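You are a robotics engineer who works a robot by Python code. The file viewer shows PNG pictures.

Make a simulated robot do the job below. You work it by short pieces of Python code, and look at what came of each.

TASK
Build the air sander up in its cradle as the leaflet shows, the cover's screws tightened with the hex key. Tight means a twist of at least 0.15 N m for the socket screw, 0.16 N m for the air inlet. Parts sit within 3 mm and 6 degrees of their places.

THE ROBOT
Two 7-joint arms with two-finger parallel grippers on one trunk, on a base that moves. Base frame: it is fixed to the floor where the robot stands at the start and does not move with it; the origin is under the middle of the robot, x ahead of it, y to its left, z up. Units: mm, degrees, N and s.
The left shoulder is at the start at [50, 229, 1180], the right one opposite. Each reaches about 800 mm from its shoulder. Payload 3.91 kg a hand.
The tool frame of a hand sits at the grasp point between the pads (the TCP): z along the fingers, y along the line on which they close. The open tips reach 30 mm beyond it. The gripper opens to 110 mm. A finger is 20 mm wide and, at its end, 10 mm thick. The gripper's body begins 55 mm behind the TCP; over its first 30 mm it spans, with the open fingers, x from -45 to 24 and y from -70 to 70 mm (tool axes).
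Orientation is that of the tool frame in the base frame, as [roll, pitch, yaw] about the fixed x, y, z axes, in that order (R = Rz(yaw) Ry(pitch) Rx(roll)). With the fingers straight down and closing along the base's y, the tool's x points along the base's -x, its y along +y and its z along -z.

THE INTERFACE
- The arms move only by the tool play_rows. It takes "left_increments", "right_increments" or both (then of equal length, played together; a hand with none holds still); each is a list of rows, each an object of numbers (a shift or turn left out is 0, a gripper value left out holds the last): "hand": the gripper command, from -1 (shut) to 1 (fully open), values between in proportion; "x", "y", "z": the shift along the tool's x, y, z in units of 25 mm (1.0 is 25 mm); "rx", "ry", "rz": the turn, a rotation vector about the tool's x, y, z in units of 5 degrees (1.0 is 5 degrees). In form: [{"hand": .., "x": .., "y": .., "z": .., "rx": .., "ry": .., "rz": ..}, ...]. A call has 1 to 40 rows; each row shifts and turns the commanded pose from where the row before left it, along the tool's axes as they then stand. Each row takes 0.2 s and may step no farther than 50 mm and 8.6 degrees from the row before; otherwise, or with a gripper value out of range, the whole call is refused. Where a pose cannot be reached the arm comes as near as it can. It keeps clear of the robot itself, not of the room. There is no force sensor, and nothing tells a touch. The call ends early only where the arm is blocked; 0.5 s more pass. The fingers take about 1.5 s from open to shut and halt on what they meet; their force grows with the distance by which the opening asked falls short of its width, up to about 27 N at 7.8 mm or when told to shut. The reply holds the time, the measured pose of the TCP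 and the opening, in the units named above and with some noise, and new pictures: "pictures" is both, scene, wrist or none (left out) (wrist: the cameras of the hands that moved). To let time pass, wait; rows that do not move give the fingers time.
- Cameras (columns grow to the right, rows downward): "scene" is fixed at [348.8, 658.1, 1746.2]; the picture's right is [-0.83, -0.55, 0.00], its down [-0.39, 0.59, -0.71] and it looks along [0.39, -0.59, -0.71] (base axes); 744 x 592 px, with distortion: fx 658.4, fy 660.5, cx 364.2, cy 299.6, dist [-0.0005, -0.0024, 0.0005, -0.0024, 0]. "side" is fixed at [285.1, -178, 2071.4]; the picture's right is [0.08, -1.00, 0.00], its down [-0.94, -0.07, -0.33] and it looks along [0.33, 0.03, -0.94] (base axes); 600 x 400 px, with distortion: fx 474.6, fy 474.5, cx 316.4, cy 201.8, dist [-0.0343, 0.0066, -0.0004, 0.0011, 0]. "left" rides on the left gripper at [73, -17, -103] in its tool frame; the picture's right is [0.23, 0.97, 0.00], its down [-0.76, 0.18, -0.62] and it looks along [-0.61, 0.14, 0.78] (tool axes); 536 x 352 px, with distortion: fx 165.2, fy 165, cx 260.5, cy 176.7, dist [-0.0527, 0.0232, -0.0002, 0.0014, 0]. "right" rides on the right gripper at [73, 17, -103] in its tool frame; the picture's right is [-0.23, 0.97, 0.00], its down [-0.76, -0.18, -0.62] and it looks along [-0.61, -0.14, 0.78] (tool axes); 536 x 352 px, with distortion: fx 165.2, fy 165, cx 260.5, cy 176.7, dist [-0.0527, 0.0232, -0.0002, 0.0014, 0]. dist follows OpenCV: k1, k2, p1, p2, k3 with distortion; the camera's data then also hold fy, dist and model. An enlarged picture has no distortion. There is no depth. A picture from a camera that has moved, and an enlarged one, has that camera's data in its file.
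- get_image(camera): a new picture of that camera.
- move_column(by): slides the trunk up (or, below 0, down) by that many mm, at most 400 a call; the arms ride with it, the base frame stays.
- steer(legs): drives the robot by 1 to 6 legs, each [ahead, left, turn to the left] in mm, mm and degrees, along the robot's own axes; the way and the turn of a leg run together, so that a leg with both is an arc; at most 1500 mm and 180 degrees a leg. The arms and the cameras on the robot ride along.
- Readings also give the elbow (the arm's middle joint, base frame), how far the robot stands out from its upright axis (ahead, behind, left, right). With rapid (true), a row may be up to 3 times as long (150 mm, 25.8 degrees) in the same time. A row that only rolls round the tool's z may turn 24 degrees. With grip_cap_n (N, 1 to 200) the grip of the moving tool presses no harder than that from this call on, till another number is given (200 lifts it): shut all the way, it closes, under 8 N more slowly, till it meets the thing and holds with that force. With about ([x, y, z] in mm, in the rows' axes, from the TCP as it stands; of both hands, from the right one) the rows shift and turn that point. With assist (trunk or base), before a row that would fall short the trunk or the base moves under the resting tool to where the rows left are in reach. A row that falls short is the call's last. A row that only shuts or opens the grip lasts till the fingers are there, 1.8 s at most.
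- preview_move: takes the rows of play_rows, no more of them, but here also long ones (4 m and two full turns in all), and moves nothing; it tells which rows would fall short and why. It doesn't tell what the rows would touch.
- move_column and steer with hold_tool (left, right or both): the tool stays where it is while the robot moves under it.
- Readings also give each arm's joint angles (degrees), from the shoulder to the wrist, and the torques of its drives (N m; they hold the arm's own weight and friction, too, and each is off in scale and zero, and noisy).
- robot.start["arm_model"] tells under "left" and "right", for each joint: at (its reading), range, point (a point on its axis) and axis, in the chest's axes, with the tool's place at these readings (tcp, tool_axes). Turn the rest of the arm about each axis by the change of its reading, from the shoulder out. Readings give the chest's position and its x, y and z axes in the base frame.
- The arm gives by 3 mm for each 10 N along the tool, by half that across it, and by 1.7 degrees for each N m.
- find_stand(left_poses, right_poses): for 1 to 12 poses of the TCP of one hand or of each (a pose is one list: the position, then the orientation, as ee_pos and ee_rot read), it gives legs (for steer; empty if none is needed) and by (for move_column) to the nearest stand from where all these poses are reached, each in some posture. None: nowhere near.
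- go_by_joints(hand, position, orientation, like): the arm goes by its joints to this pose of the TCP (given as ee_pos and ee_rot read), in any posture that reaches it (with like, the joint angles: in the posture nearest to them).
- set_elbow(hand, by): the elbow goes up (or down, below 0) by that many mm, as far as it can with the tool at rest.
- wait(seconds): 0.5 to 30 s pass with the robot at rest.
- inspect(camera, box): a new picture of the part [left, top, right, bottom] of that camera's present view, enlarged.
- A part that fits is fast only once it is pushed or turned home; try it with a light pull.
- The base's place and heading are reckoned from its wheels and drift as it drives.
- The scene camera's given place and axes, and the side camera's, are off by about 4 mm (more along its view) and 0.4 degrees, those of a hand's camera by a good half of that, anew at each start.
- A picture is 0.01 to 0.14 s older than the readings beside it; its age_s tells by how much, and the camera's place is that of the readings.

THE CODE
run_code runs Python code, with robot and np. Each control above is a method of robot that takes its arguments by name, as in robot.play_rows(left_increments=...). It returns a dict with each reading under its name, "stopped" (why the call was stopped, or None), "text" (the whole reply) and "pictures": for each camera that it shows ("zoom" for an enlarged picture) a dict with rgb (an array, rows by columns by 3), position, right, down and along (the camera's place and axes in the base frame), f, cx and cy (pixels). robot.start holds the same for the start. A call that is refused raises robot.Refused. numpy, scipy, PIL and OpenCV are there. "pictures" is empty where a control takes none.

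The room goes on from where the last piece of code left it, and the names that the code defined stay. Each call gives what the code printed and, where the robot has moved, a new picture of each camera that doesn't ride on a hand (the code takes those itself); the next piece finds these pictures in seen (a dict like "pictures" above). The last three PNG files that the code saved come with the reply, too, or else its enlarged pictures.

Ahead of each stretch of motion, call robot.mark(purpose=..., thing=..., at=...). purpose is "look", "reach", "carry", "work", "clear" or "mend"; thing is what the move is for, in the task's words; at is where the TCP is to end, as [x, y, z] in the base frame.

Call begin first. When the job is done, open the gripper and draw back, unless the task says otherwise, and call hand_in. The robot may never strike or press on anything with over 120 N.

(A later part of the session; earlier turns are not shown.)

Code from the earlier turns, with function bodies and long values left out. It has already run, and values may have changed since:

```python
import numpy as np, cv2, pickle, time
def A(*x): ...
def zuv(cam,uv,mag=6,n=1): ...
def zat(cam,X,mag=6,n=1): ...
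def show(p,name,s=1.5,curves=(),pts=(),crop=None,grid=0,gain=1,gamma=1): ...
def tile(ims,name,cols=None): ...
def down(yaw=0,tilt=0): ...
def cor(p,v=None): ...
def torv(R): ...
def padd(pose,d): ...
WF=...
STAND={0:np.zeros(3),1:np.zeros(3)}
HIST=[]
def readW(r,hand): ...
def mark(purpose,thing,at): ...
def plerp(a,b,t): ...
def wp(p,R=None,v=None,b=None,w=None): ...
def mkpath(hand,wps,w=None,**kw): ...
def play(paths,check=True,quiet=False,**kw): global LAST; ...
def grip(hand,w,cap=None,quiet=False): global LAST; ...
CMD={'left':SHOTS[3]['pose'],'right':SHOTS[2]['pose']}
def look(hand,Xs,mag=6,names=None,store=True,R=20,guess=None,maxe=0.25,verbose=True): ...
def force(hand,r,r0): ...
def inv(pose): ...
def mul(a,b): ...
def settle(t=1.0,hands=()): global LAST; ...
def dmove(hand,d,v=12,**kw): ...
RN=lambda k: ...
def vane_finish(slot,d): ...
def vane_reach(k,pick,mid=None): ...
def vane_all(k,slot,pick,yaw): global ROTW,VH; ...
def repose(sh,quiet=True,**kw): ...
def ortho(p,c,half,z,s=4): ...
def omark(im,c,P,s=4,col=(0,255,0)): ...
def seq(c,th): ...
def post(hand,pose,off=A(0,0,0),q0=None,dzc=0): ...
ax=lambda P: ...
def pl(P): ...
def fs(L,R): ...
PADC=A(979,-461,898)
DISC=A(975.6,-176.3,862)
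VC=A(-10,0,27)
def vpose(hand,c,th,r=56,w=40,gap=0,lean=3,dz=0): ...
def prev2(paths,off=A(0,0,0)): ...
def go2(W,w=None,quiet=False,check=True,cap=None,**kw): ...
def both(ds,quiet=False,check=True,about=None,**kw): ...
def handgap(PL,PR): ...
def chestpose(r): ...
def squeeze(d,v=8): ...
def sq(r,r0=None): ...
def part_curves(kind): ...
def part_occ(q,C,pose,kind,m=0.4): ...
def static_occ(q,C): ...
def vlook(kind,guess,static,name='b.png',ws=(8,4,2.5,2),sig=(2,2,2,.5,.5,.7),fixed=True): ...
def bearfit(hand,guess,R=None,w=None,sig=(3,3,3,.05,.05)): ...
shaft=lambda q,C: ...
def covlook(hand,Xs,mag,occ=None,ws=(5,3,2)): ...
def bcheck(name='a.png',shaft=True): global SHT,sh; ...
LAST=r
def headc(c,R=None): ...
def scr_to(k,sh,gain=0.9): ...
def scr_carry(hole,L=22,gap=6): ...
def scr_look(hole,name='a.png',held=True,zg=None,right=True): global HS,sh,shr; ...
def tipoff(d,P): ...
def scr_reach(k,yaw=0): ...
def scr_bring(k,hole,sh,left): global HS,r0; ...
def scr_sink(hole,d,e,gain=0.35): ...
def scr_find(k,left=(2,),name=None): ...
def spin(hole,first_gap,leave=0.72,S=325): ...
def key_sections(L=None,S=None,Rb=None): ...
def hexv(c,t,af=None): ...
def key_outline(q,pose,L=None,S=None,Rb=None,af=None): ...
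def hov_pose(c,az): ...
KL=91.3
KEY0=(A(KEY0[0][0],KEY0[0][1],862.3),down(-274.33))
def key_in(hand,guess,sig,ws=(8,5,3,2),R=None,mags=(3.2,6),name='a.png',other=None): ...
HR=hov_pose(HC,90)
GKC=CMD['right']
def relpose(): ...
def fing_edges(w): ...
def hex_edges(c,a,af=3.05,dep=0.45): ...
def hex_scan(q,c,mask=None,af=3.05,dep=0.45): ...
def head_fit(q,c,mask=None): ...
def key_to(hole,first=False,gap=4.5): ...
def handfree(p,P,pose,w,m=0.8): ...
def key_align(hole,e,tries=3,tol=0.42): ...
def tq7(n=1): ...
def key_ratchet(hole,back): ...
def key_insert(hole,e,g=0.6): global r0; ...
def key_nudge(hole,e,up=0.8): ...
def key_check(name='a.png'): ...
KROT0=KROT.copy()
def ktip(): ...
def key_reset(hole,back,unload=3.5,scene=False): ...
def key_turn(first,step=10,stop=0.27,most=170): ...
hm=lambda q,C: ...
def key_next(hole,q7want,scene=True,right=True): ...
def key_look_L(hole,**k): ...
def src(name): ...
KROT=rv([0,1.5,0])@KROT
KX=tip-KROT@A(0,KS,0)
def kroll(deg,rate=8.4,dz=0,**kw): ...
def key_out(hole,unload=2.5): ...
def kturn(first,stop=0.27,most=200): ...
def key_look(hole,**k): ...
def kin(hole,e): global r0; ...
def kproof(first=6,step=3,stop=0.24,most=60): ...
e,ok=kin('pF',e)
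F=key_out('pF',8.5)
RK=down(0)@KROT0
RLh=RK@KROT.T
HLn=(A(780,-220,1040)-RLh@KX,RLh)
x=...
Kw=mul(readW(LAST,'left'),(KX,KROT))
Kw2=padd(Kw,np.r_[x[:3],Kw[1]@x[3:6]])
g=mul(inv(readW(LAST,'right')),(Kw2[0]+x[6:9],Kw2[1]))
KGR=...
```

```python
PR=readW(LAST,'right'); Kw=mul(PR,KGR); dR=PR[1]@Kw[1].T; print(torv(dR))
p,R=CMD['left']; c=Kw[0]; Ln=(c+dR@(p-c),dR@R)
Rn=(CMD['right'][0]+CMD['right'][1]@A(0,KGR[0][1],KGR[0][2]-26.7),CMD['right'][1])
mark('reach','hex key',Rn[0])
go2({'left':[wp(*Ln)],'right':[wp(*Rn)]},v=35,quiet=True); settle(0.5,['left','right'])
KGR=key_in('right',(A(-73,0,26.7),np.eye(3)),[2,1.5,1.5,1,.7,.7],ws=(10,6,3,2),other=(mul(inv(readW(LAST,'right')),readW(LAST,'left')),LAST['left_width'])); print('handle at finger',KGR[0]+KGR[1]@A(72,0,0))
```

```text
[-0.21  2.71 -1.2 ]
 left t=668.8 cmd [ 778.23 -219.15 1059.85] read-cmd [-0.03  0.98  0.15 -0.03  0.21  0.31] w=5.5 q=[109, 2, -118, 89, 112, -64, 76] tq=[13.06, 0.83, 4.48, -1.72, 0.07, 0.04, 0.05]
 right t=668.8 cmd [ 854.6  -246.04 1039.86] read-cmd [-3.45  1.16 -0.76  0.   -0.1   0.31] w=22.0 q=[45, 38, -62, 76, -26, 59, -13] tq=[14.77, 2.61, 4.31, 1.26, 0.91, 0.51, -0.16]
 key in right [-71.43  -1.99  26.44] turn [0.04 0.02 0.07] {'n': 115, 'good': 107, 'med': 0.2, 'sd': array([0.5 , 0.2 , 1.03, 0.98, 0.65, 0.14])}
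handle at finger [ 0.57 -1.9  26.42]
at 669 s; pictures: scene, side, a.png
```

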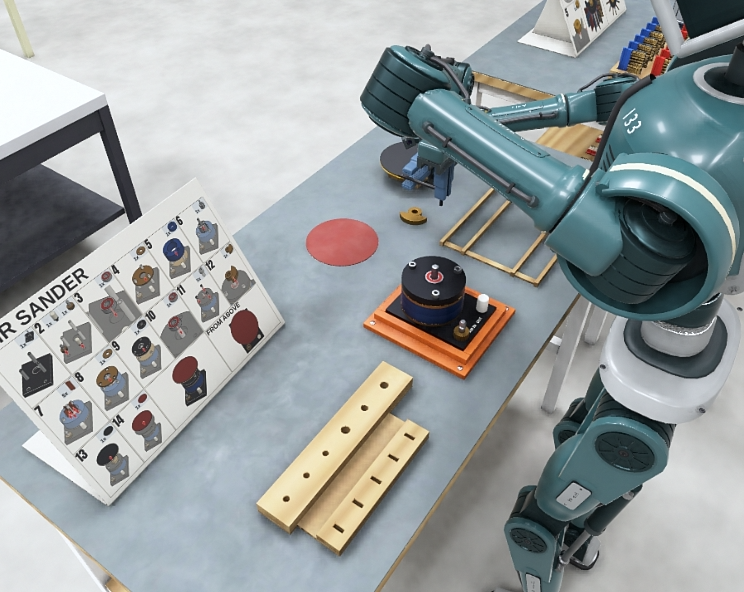

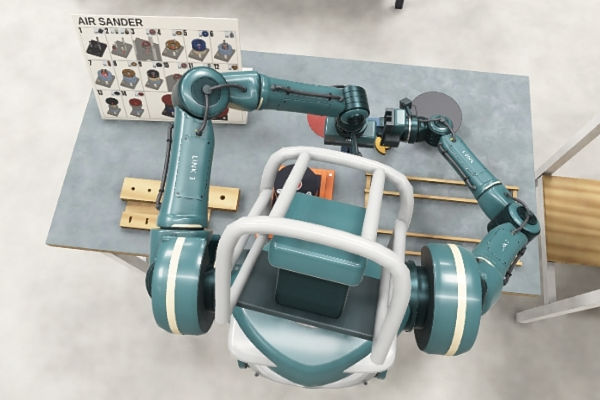

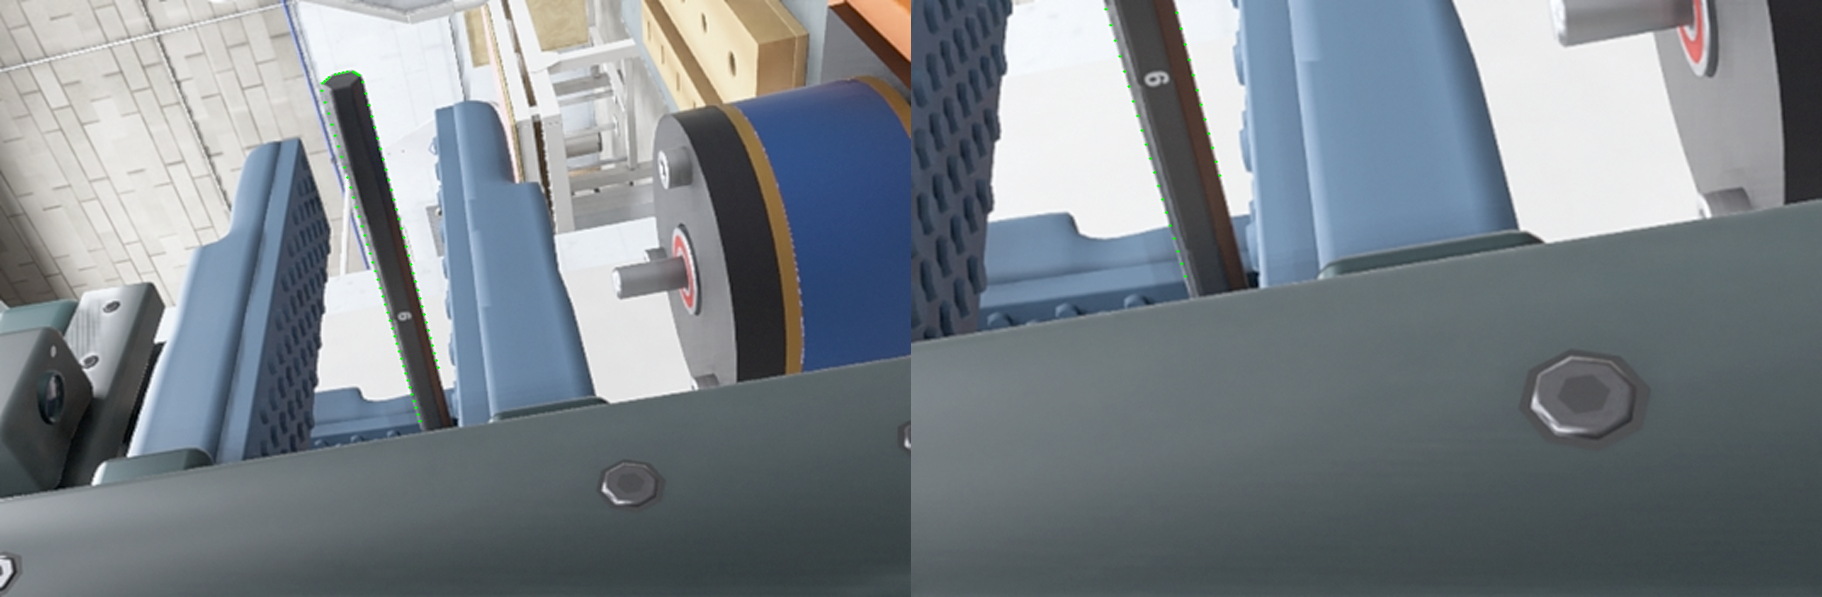

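```python
dmove('right',(0,0,1.3),v=8,quiet=True)
r=grip('right',0,cap=200)
KGR=key_in('right',(KGR[0]*A(1,0,1),KGR[1]),[1,1,1,1,.7,.7],ws=(6,4,3,2),name=None,other=(mul(inv(readW(LAST,'right')),readW(LAST,'left')),LAST['left_width']))
print(r['right_width'],r['left_width'])
if 5.2<r['right_width']<7.2:
    mark('clear','hex key',CMD['left'][0]+A(0,0,30))
    r=grip('left',20)
    KGR=key_in('right',KGR,[1,1,1,1,.7,.7],ws=(6,4,3,2),other=(mul(inv(readW(LAST,'right')),readW(LAST,'left')),LAST['left_width']))
    q=cor(zat('scene',A(810,-220,1030),6,n=2)); tile([show(q,None,1.3,gamma=.8)],'b.png')
```

```text
right t=670.0 cmd [ 854.6  -246.04 1041.16] read-cmd [-2.55  1.16 -1.86  0.    0.    0.31] w=5.8 q=[45, 38, -62, 76, -26, 59, -13] tq=[14.28, 2.28, 4.33, 1.45, 0.88, 0.51, -0.14]
 key in right [-71.57  -0.11  26.38] turn [-0.01  0.04 -0.04] {'n': 20, 'good': 20, 'med': 0.06, 'sd': array([0.5 , 0.73, 0.92, 0.99, 0.64, 0.48])}
5.8 5.5
 left t=670.6 cmd [ 778.23 -219.15 1059.85] read-cmd [-0.13  0.98  0.05 -0.03  0.11  0.31] w=20.5 q=[109, 2, -118, 89, 112, -64, 76] tq=[13.09, 1.35, 4.51, -1.72, 0.09, 0.02, 0.05]
 key in right [-71.58  -0.15  26.39] turn [-0.02 -0.01 -0.01] {'n': 20, 'good': 20, 'med': 0.06, 'sd': array([0.5 , 0.73, 0.92, 0.99, 0.64, 0.48])}
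at 671 s; pictures: scene, side, a.png, b.png
```

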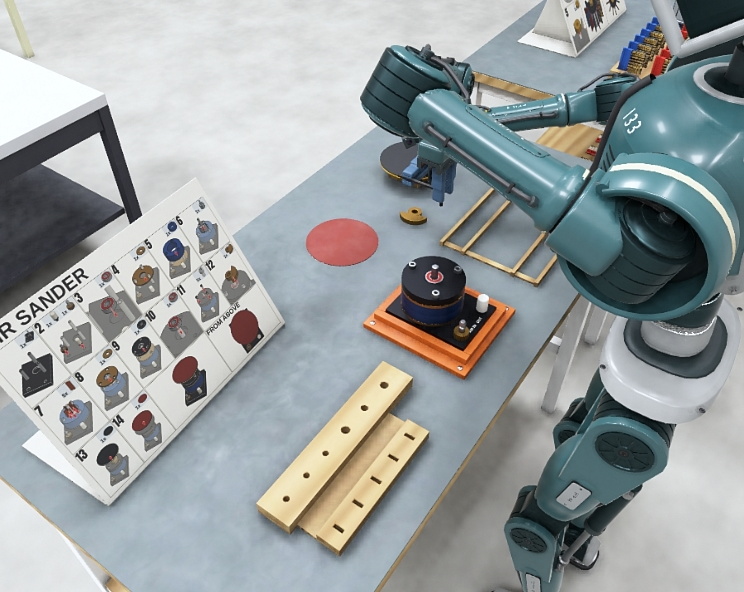

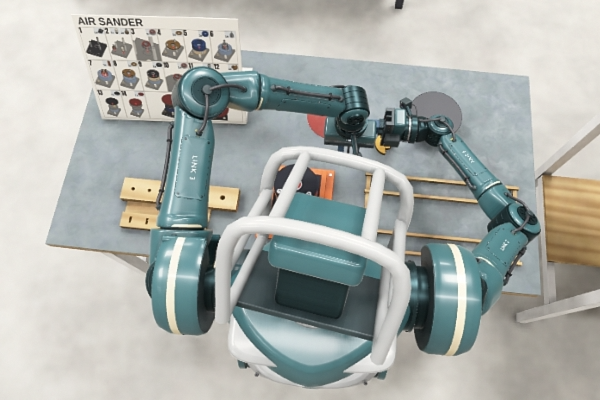

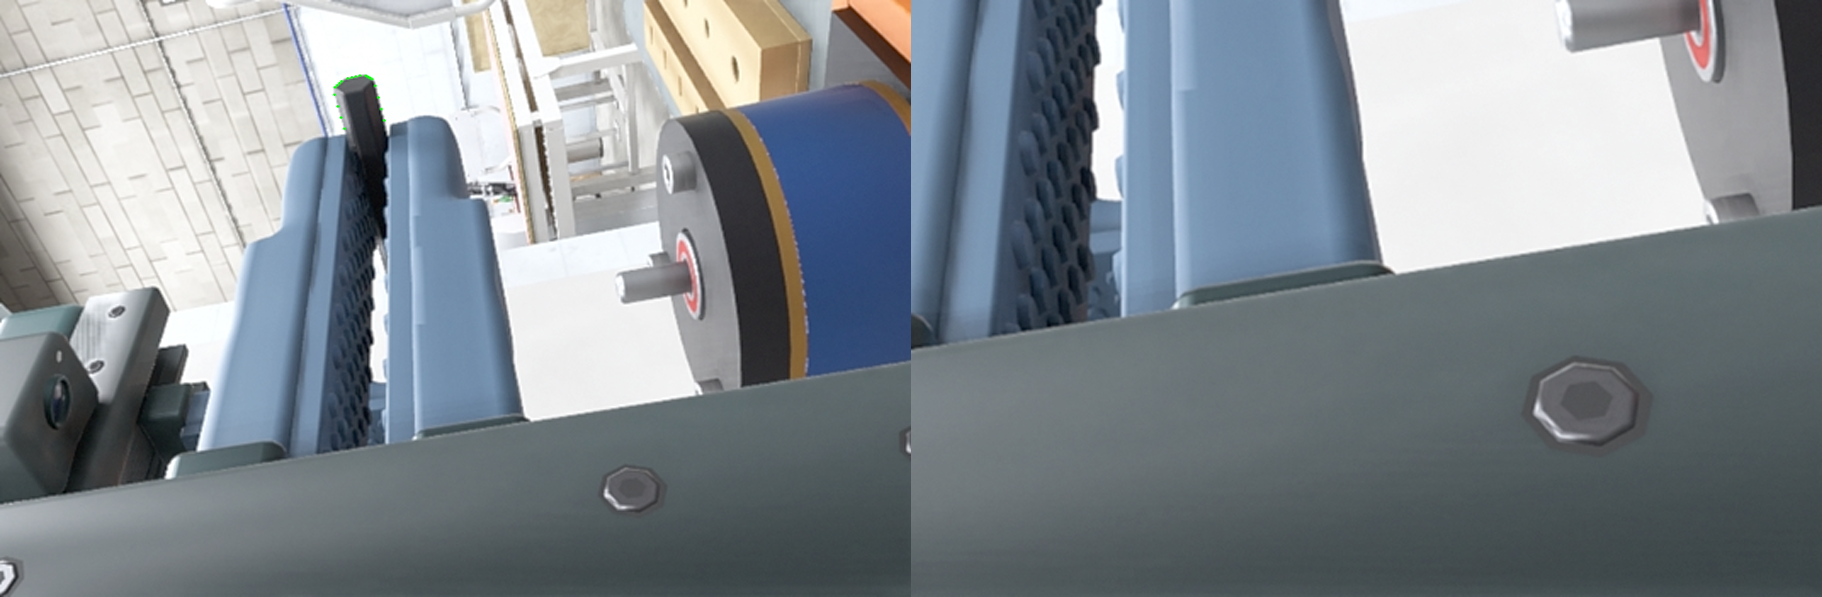

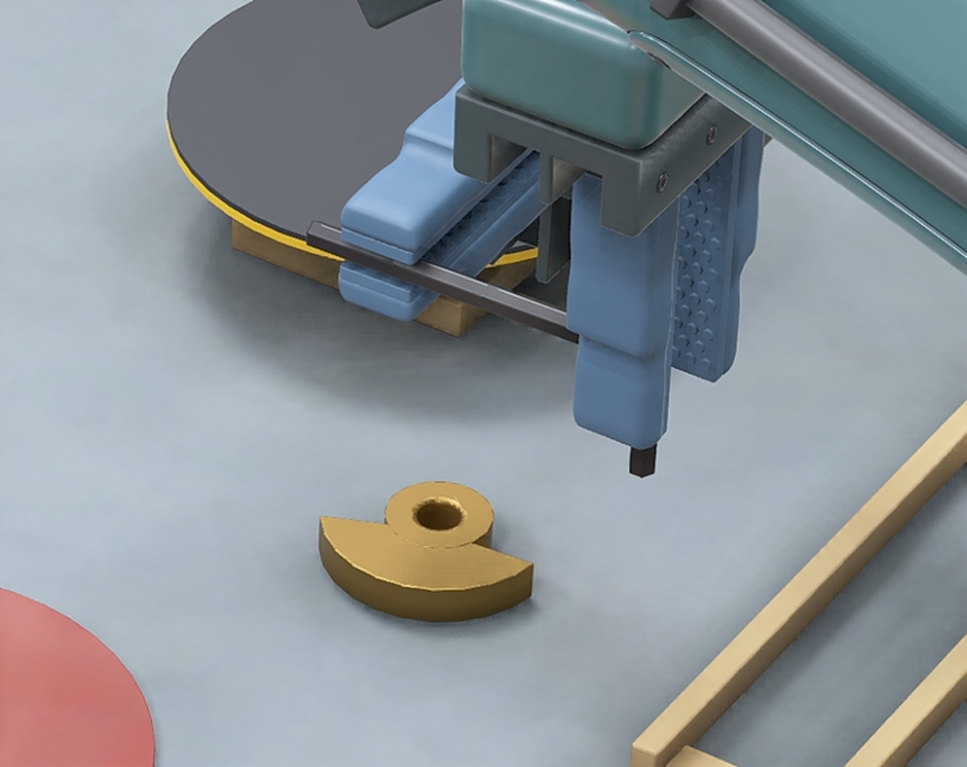

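```python
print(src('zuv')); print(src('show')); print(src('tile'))
ps=[zuv('scene',uv,6,n=4) for uv in [(232,283),(113,465),(146,432),(215,345)]]
tile([show(ps[0],None,2.5),],'a.png'); tile([show(ps[1],None,1.3),show(ps[2],None,1.3)],'b.png'); tile([show(ps[3],None,1.5)],'c.png')
```

```text
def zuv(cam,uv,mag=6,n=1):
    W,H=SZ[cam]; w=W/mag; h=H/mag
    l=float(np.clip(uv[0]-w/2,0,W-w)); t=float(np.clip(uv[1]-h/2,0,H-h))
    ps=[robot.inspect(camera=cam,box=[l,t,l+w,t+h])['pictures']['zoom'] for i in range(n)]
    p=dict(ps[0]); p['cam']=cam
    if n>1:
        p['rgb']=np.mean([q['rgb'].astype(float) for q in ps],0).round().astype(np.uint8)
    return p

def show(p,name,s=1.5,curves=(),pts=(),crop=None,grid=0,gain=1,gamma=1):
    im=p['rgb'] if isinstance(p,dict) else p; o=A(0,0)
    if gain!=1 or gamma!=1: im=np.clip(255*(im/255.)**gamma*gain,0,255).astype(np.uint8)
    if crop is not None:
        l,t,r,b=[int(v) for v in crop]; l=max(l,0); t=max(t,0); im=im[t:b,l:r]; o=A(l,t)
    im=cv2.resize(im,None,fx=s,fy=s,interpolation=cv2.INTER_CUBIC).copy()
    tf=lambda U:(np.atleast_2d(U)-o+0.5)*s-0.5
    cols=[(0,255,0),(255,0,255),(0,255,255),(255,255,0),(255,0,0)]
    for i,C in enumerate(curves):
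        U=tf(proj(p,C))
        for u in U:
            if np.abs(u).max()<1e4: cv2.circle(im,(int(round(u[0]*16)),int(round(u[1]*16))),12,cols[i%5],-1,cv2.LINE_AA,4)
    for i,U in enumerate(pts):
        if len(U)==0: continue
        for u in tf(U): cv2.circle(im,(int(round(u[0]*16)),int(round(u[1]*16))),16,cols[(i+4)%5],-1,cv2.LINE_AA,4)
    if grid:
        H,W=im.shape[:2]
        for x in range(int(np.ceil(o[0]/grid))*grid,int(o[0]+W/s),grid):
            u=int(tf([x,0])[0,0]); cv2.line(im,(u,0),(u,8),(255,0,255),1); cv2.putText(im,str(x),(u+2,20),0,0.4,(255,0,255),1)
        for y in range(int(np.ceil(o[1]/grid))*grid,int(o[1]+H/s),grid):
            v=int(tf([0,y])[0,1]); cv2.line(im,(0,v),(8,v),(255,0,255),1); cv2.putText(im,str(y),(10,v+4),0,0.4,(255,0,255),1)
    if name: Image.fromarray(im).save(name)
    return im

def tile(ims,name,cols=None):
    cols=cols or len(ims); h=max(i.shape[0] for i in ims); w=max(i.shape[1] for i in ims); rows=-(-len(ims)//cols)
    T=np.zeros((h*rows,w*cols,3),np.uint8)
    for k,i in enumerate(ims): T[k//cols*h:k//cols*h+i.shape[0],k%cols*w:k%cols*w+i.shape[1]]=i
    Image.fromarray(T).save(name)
at 671 s; pictures: a.png, b.png, c.png
```

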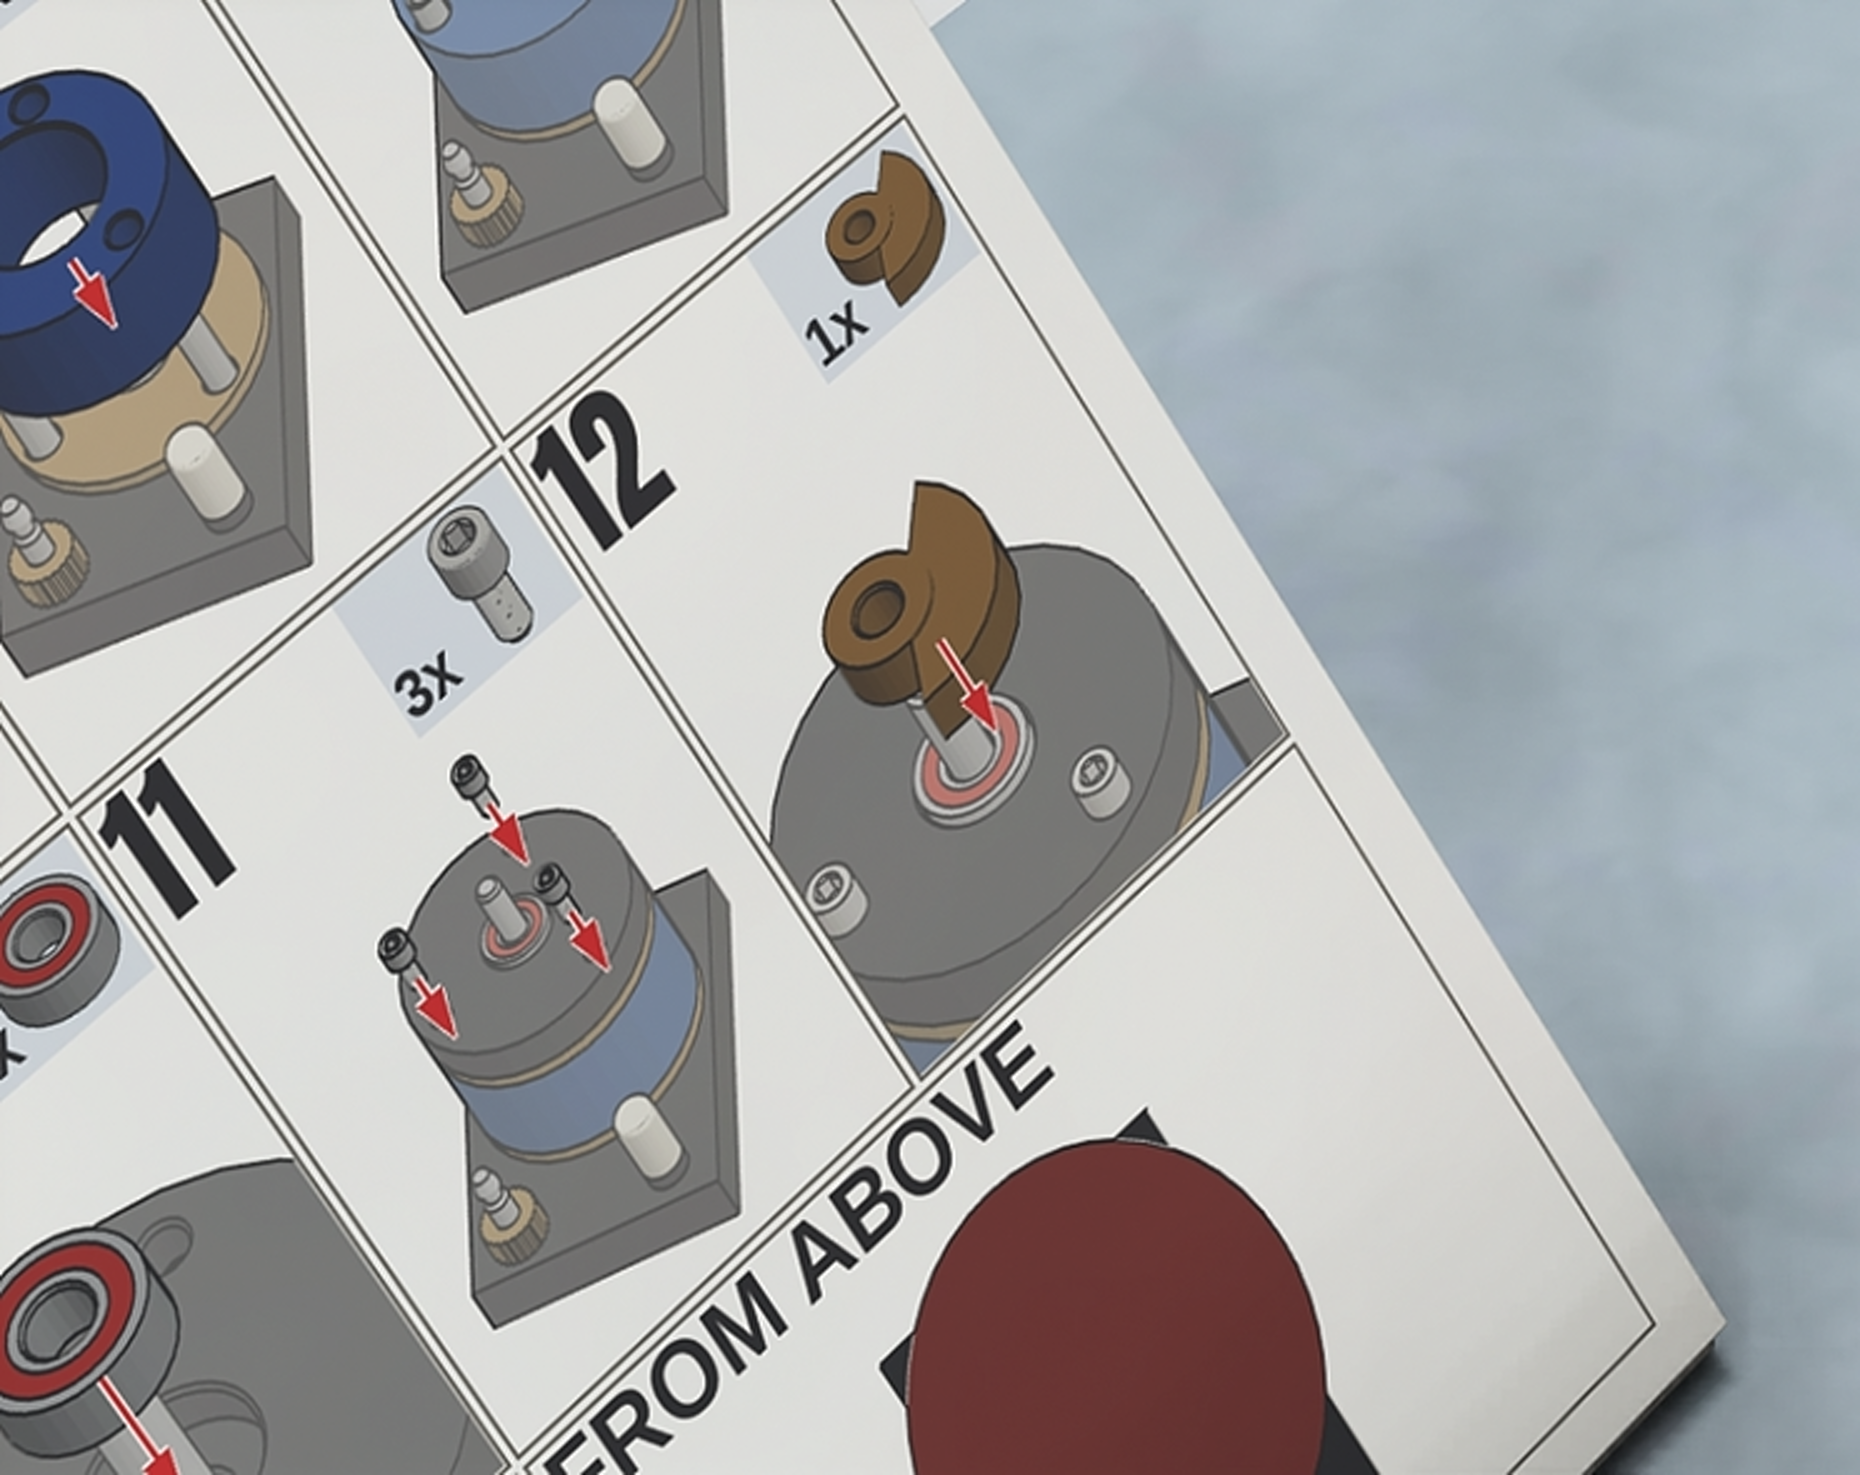

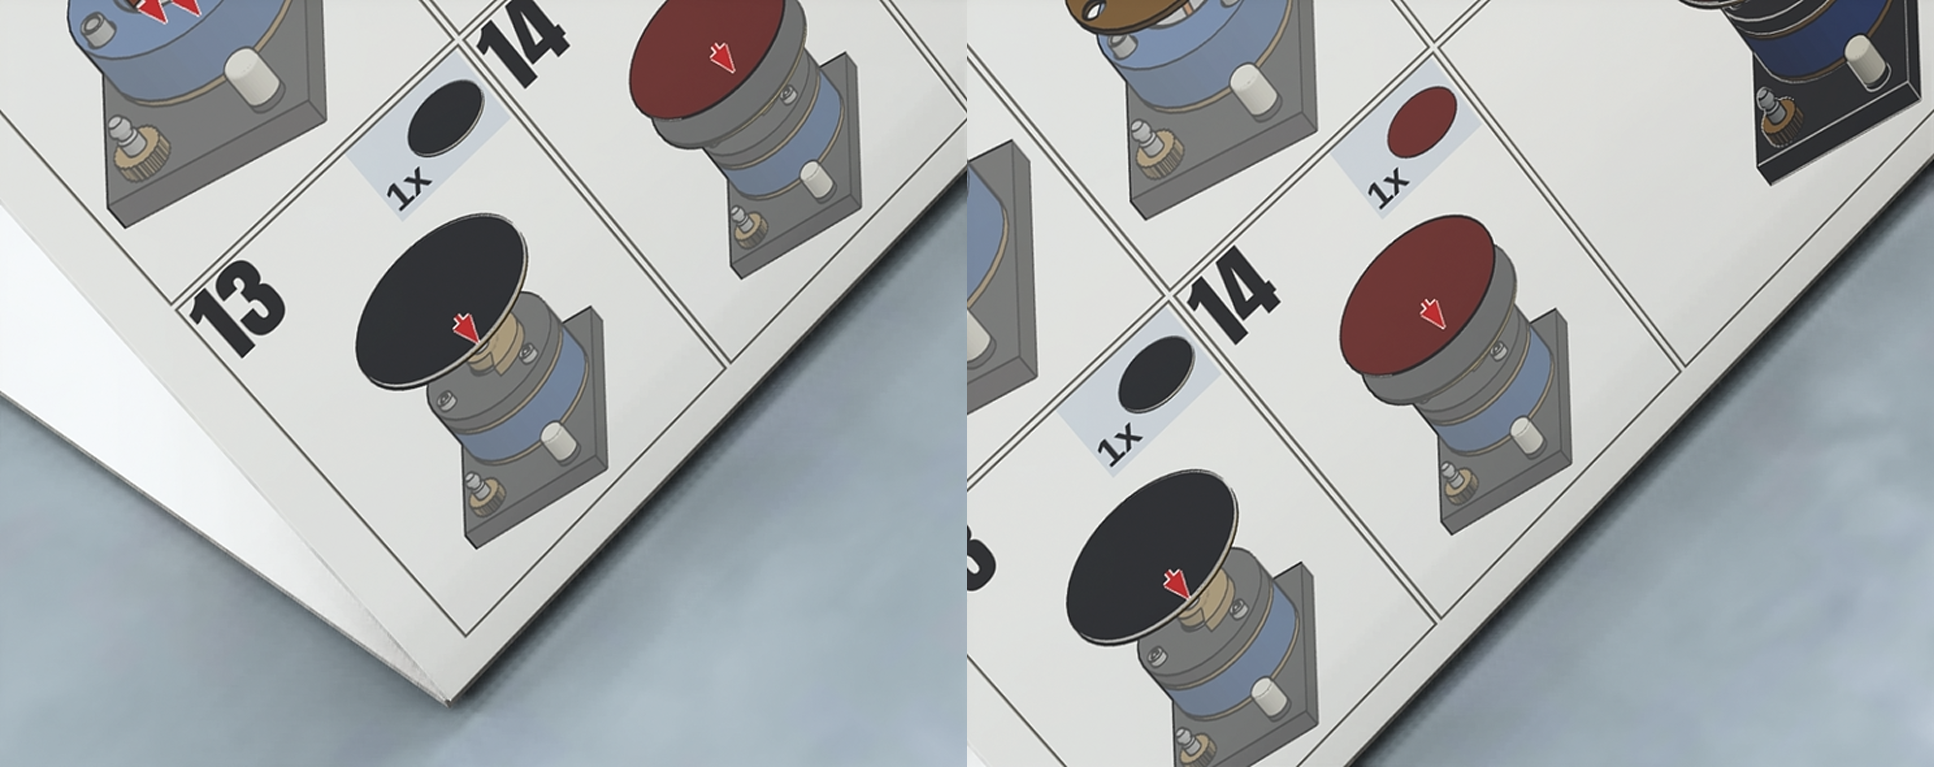

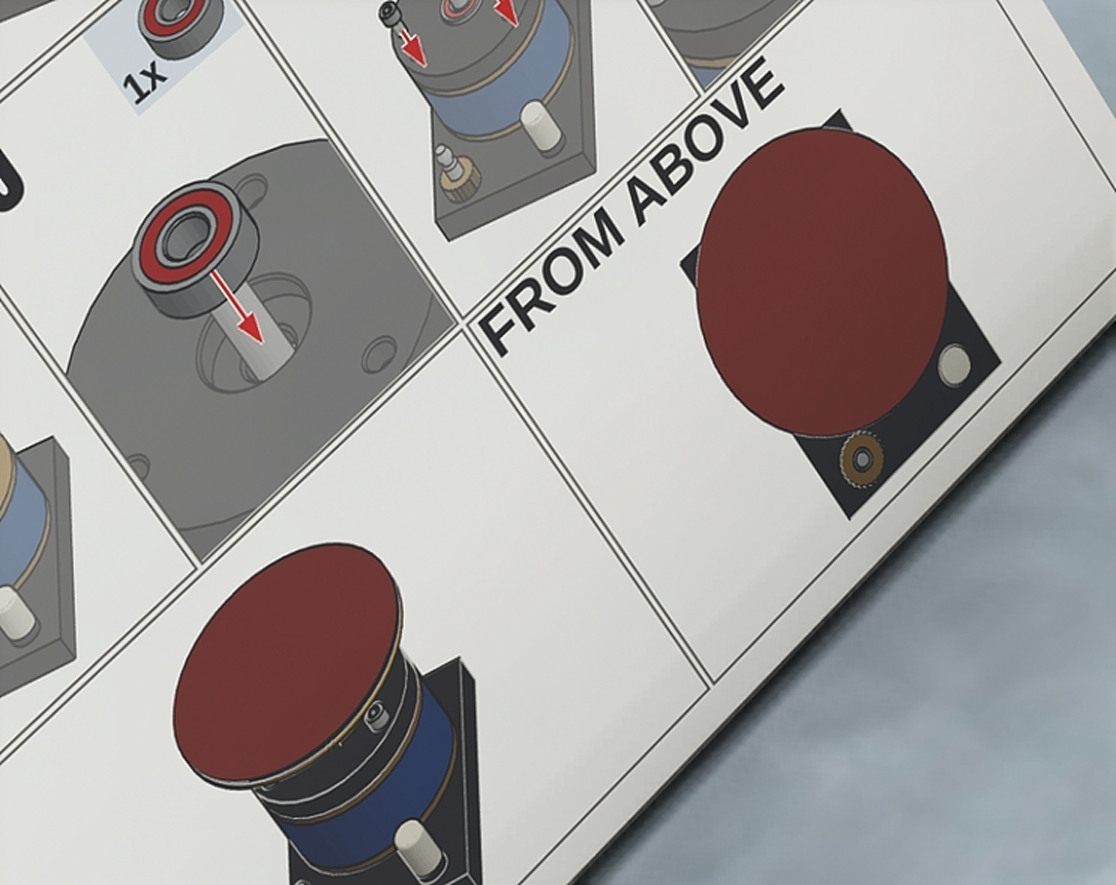

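```python
print(VC,STAND,LAST['chest position'],WF['cwh'],PADC,DISC)
print(robot.start['arm_model']['right'])
print('key',post('right',GKC))
for y in (13+180,13,103,-77):
    print('pick',y,post('right',(A(895,-330,890),down(y))),'place',[(y+d,post('right',(A(719,-100,989),down(y+d)))) for d in (165.4,)])
print([ (i,h,c[0].round(0).tolist(),np.round(r[h+'_joint angles']).tolist()) for i,(h,c,r) in enumerate(HIST) if h=='right'][-22:])
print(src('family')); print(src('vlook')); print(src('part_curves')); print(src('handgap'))
```

```text
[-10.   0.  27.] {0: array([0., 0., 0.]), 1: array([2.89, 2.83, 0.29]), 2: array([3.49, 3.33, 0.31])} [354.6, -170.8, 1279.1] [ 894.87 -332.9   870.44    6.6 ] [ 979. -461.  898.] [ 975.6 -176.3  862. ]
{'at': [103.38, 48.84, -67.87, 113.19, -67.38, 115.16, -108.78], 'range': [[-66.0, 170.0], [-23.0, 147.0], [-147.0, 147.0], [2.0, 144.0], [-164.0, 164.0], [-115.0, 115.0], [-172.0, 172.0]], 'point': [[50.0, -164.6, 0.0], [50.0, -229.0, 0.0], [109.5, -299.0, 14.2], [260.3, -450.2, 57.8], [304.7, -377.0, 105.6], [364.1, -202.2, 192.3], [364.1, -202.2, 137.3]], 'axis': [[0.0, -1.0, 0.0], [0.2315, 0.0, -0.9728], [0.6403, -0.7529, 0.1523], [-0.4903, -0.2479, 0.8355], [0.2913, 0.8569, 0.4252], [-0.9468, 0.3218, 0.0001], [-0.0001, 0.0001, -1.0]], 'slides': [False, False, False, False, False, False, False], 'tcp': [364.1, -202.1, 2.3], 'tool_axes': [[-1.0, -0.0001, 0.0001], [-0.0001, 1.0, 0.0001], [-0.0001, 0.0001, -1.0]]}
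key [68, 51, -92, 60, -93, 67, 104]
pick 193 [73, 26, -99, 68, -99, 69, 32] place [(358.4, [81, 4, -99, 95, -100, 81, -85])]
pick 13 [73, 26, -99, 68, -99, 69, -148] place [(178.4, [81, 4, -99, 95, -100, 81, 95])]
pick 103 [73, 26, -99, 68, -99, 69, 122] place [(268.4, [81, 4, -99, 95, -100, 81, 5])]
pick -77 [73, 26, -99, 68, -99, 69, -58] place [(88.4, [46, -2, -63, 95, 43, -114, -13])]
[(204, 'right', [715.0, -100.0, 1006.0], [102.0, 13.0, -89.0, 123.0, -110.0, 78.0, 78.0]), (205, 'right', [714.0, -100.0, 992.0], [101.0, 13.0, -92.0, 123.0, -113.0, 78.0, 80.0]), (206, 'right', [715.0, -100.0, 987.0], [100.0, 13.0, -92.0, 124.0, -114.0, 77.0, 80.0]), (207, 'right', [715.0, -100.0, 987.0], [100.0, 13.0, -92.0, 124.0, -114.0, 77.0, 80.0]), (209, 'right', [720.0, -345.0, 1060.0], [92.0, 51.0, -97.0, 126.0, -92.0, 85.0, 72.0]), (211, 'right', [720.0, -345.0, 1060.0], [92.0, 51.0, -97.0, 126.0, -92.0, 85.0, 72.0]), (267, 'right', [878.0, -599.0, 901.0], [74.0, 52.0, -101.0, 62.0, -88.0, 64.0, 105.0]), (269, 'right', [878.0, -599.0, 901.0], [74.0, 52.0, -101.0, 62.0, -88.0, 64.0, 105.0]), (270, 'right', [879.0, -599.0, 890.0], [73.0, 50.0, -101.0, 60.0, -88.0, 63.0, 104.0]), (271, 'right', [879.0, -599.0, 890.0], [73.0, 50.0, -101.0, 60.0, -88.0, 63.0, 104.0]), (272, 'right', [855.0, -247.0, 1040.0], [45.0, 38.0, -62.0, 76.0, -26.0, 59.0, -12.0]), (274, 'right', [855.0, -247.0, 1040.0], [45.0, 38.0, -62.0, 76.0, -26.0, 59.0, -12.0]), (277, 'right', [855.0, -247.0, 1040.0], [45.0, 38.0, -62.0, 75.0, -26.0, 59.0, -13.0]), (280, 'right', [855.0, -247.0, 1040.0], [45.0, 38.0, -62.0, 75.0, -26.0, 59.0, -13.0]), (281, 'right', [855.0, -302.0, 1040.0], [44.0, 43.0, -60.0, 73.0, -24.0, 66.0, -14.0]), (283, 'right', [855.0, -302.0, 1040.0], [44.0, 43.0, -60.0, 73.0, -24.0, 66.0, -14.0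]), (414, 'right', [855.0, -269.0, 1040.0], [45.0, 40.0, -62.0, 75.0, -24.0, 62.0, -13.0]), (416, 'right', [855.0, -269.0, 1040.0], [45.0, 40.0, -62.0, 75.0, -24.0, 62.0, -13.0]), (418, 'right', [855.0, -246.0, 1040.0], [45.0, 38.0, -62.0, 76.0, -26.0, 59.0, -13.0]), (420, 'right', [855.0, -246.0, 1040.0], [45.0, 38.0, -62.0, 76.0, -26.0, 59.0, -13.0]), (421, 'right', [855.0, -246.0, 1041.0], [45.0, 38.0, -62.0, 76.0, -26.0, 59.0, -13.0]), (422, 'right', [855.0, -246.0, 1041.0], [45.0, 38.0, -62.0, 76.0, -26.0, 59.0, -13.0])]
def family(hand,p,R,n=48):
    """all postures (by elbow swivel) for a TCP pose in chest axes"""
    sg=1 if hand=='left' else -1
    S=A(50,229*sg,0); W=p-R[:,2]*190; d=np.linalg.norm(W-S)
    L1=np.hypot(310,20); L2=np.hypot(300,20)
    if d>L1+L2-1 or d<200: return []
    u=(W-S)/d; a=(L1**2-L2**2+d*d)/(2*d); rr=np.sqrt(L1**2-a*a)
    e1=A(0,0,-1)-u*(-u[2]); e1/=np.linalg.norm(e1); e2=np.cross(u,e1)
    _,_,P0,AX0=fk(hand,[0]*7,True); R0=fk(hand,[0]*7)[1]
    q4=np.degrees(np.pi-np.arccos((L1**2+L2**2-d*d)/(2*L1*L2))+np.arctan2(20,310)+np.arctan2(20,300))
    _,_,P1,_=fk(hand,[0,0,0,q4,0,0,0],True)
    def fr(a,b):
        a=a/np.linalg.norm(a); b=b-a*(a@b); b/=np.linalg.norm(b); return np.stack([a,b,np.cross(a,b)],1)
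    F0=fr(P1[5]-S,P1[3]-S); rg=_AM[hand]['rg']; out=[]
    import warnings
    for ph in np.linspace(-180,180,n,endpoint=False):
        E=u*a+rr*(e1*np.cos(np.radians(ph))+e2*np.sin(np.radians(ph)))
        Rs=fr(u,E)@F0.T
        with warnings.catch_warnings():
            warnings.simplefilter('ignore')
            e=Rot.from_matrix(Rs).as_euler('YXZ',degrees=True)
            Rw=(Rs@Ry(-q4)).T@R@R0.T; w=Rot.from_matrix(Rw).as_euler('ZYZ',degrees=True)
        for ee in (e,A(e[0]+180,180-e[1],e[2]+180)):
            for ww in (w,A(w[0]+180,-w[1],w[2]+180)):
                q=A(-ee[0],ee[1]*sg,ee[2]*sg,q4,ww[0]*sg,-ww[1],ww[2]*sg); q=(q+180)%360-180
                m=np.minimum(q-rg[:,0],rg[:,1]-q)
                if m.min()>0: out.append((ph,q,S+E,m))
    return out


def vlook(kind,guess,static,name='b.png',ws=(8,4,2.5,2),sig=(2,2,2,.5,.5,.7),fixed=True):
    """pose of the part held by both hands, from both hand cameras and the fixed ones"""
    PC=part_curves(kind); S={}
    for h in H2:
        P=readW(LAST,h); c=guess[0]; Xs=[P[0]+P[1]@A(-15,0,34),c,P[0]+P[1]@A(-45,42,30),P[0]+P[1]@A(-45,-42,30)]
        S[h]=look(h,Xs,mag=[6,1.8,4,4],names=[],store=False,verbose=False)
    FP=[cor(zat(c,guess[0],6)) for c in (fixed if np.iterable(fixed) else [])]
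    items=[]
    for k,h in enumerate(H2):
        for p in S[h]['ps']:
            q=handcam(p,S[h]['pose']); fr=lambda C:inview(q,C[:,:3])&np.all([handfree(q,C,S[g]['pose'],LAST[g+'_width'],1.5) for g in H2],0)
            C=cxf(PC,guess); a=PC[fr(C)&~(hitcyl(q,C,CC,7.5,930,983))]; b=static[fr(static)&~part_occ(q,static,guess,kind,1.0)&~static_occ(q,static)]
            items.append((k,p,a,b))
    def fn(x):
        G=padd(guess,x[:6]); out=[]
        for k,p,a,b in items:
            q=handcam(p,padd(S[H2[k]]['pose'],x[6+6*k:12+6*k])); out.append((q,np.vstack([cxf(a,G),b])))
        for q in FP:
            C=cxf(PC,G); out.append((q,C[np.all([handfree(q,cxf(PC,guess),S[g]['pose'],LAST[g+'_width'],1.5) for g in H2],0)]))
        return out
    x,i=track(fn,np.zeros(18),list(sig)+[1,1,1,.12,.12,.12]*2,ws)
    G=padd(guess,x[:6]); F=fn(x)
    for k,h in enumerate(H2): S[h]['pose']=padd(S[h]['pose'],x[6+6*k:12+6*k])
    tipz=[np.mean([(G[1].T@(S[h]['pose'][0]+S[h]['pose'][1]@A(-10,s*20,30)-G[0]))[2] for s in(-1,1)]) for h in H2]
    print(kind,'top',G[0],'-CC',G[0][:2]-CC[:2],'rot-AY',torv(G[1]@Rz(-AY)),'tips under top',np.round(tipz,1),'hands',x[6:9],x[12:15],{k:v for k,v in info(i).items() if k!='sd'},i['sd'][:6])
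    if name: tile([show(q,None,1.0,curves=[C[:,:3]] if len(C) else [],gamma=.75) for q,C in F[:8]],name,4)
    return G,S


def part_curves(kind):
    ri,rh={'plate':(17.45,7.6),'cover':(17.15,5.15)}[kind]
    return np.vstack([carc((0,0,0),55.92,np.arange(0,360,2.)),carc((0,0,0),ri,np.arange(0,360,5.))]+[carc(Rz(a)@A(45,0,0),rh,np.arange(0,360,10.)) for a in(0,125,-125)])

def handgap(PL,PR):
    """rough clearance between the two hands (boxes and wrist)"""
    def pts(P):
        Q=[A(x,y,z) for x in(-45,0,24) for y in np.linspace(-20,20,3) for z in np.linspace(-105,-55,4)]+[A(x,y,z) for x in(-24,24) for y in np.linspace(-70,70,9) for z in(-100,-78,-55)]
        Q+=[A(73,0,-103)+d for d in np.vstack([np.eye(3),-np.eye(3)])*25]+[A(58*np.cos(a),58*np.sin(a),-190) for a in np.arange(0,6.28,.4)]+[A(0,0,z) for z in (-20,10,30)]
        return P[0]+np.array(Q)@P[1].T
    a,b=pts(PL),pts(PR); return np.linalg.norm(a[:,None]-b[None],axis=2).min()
at 671 s; pictures: none, as the robot has not moved
```

```python
RKd=GKC[1]; pk=KEY0[0]-RKd@KGR[0]; pk[2]=889.8; print(pk)
p,R=CMD['left']; pr,Rr=CMD['right']
WL=[wp(p+A(0,0,30),R,b=8,v=80),wp(A(770,-100,1105),down(-25),b=40),wp(A(765,75,1080),down(-70))]
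WR=[wp(pr+A(0,-70,0),Rr,b=25,v=120),wp(A(870,-560,1010),plerp((pr,Rr),(pk,RKd),0.9)[1],b=35),wp(pk+A(0,0,45),RKd,b=12),wp(pk+A(0,0,7),RKd,v=45)]
PLp=mkpath('left',WL,None,v=170); PRp=mkpath('right',WR,None,v=200)
lead=3; PRp=([CMD['right']]*lead+PRp[0],[None]*lead+PRp[1])
print(len(PLp[0]),len(PRp[0]),[round(float(a[0][2]-p[2]),1) for a in PLp[0][:6]])
n=len(PRp[0]); PLf=PLp[0]+[PLp[0][-1]]*(n-len(PLp[0]))
print(prev2({'left':PLf,'right':PRp[0]}))
print([ (P[0]+P[1]@(KGR[0]+A(0,32,0))).round(0).tolist() for P in PRp[0][::3]])
print([round(handgap(a,b)) for a,b in zip(PLf,PRp[0])][:10])
```

```text
[ 878.3  -594.09  889.8 ]
14 27 [6.8, 22.4, 31.5, 34.7, 38.8, 42.7]
every row is in reach
[[783.0, -220.0, 1009.0], [783.0, -227.0, 1009.0], [783.0, -296.0, 1010.0], [789.0, -337.0, 1013.0], [799.0, -377.0, 1012.0], [814.0, -419.0, 1006.0], [830.0, -465.0, 995.0], [848.0, -511.0, 930.0], [852.0, -520.0, 885.0]]
[35, 43, 55, 79, 125, 165, 207, 251, 298, 344]
at 671 s; pictures: scene, side
```

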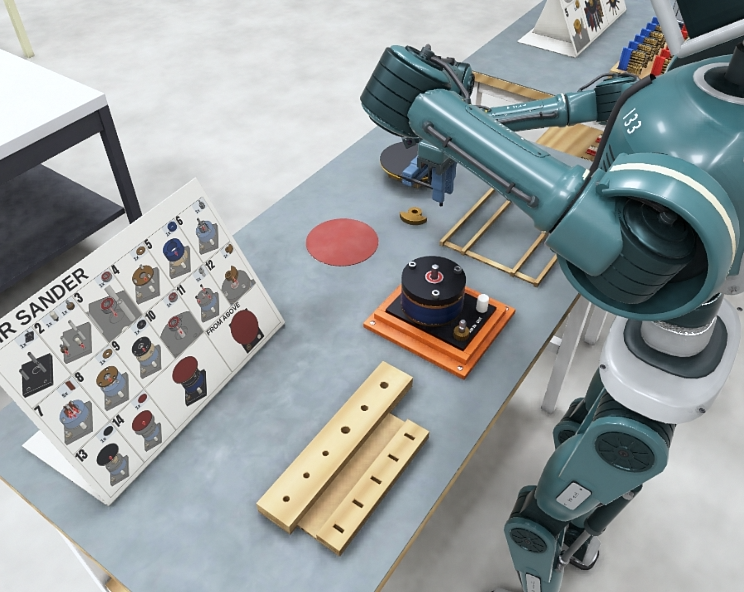

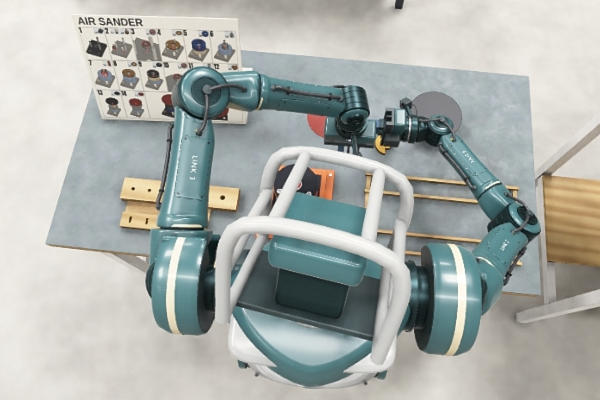

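```python
mark('carry','hex key',pk)
play({'left':PLp,'right':PRp}); settle(0.5,['right'])
sh=look('right',[A(979,-461,900),A(884,-540,865)],mag=[2.2,3],names=[],store=False,verbose=False)
tile([show(q,None,1.7,gamma=.8) for q in sh['q']],'a.png'); print(sh['pose'][0])
```

```text
left t=676.3 cmd [ 765.   75. 1080.] read-cmd [-0.19  1.66  1.    0.19  0.07  0.21] w=20.5 q=[117, 55, -123, 116, 99, -74, -14] tq=[9.94, -2.93, 4.89, -0.66, 0.03, -0.01, 0.07]
 right t=676.3 cmd [ 878.3  -594.09  896.8 ] read-cmd [ 1.13  0.16 -0.8  -0.01 -0.1   0.54] w=5.8 q=[71, 52, -96, 62, -91, 66, 105] tq=[15.76, 2.81, 4.09, -1.11, 0.0, 0.22, -0.08]
 right t=676.8 cmd [ 878.3  -594.09  896.8 ] read-cmd [ 1.13  0.06 -0.3  -0.01 -0.2   0.54] w=5.8 q=[71, 52, -96, 62, -91, 66, 105] tq=[16.17, 3.37, 3.79, -1.28, 0.06, 0.33, -0.14]
[ 878.71 -593.62  896.7 ]
at 677 s; pictures: scene, side, a.png
```

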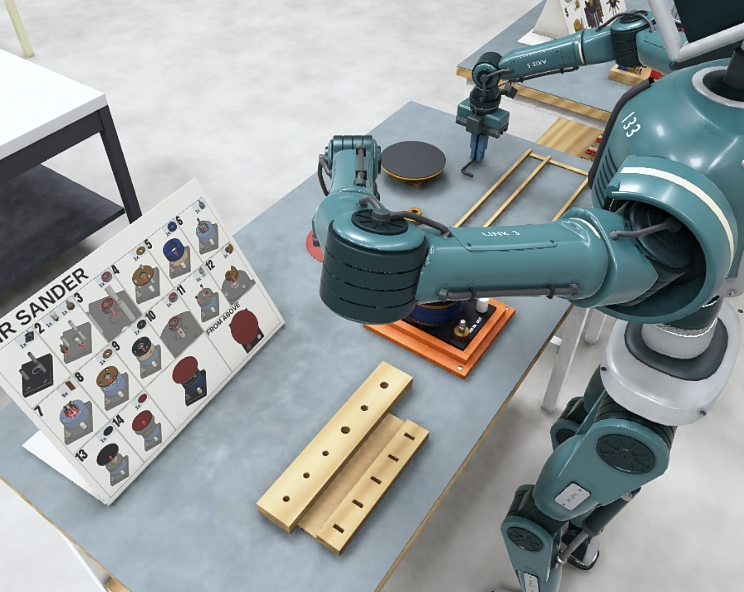

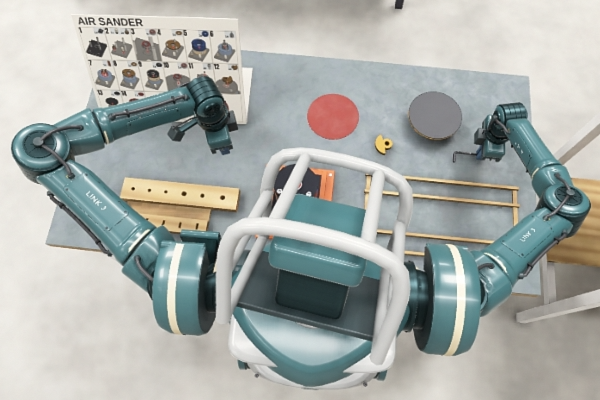

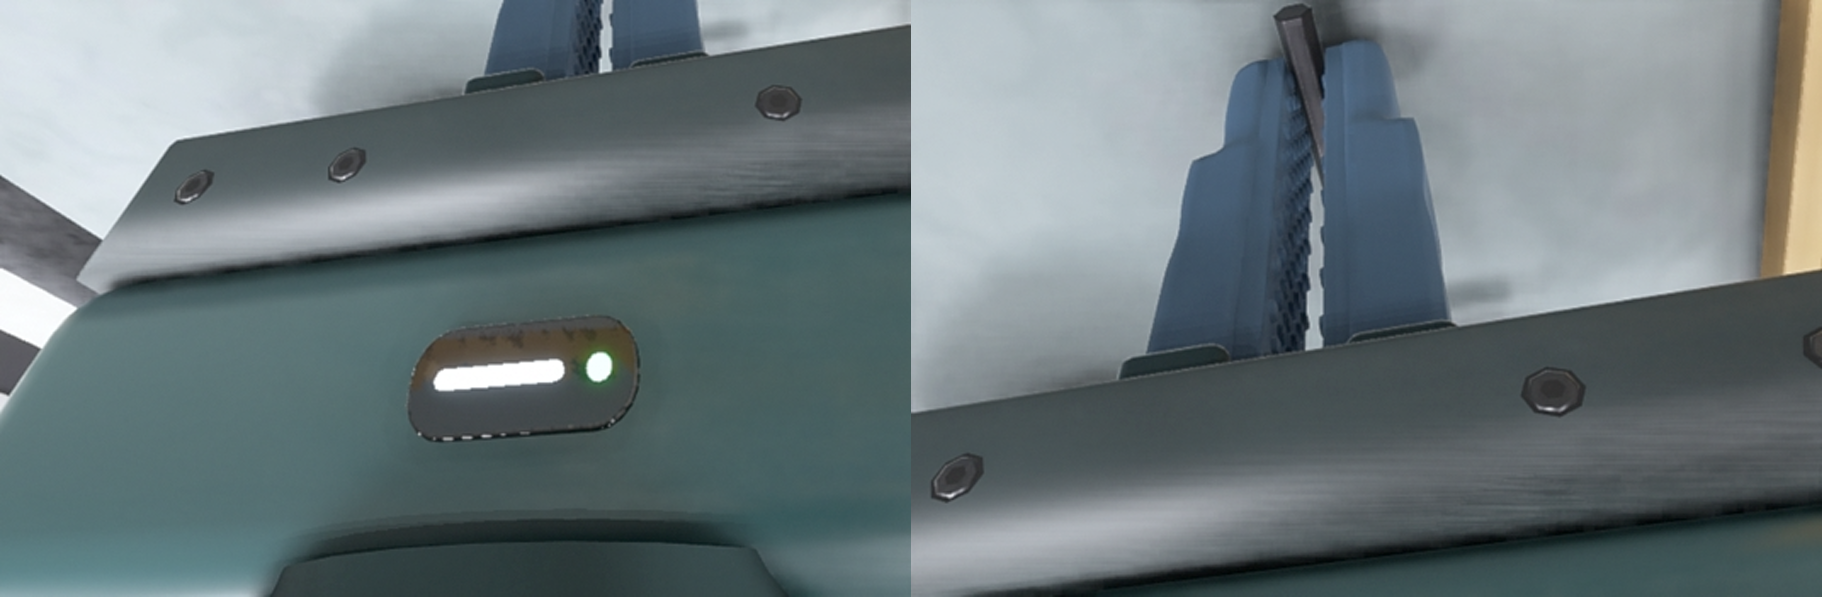

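```python
r0=LAST
r=dmove('right',(0,0,-7.2),v=12); r=settle(0.5,['right']); print(force('right',r,r0))
mark('clear','hex key',CMD['right'][0]+A(0,0,40))
r=grip('right',20)
q=cor(zat('scene',A(880,-560,865),6,n=3)); sl=robot.get_image(camera='left')['pictures']['left']
tile([show(q,None,1.3,gamma=.8),show(sl,None,1.8,gamma=.8)],'a.png')
```

```text
right t=677.9 cmd [ 878.3  -594.09  889.6 ] read-cmd [ 0.53 -0.25  0.9  -0.01 -0.2   0.54] w=5.8 q=[71, 51, -96, 62, -91, 65, 105] tq=[13.32, 3.42, 3.47, -1.28, -0.03, 0.46, -0.11]
 right t=678.4 cmd [ 878.3  -594.09  889.6 ] read-cmd [ 0.43 -0.25  0.9  -0.03 -0.4   0.54] w=5.8 q=[71, 51, -96, 62, -91, 65, 105] tq=[13.16, 4.13, 3.01, -1.43, 0.06, 0.82, -0.14]
[2.45 0.48 2.46]
 right t=679.1 cmd [ 878.3  -594.09  889.6 ] read-cmd [ 0.23 -0.45  1.   -0.04 -0.5   0.54] w=20.4 q=[71, 51, -96, 62, -91, 65, 105] tq=[12.68, 3.26, 2.98, -0.68, 0.2, 0.77, -0.05]
at 679 s; pictures: scene, side, a.png
```

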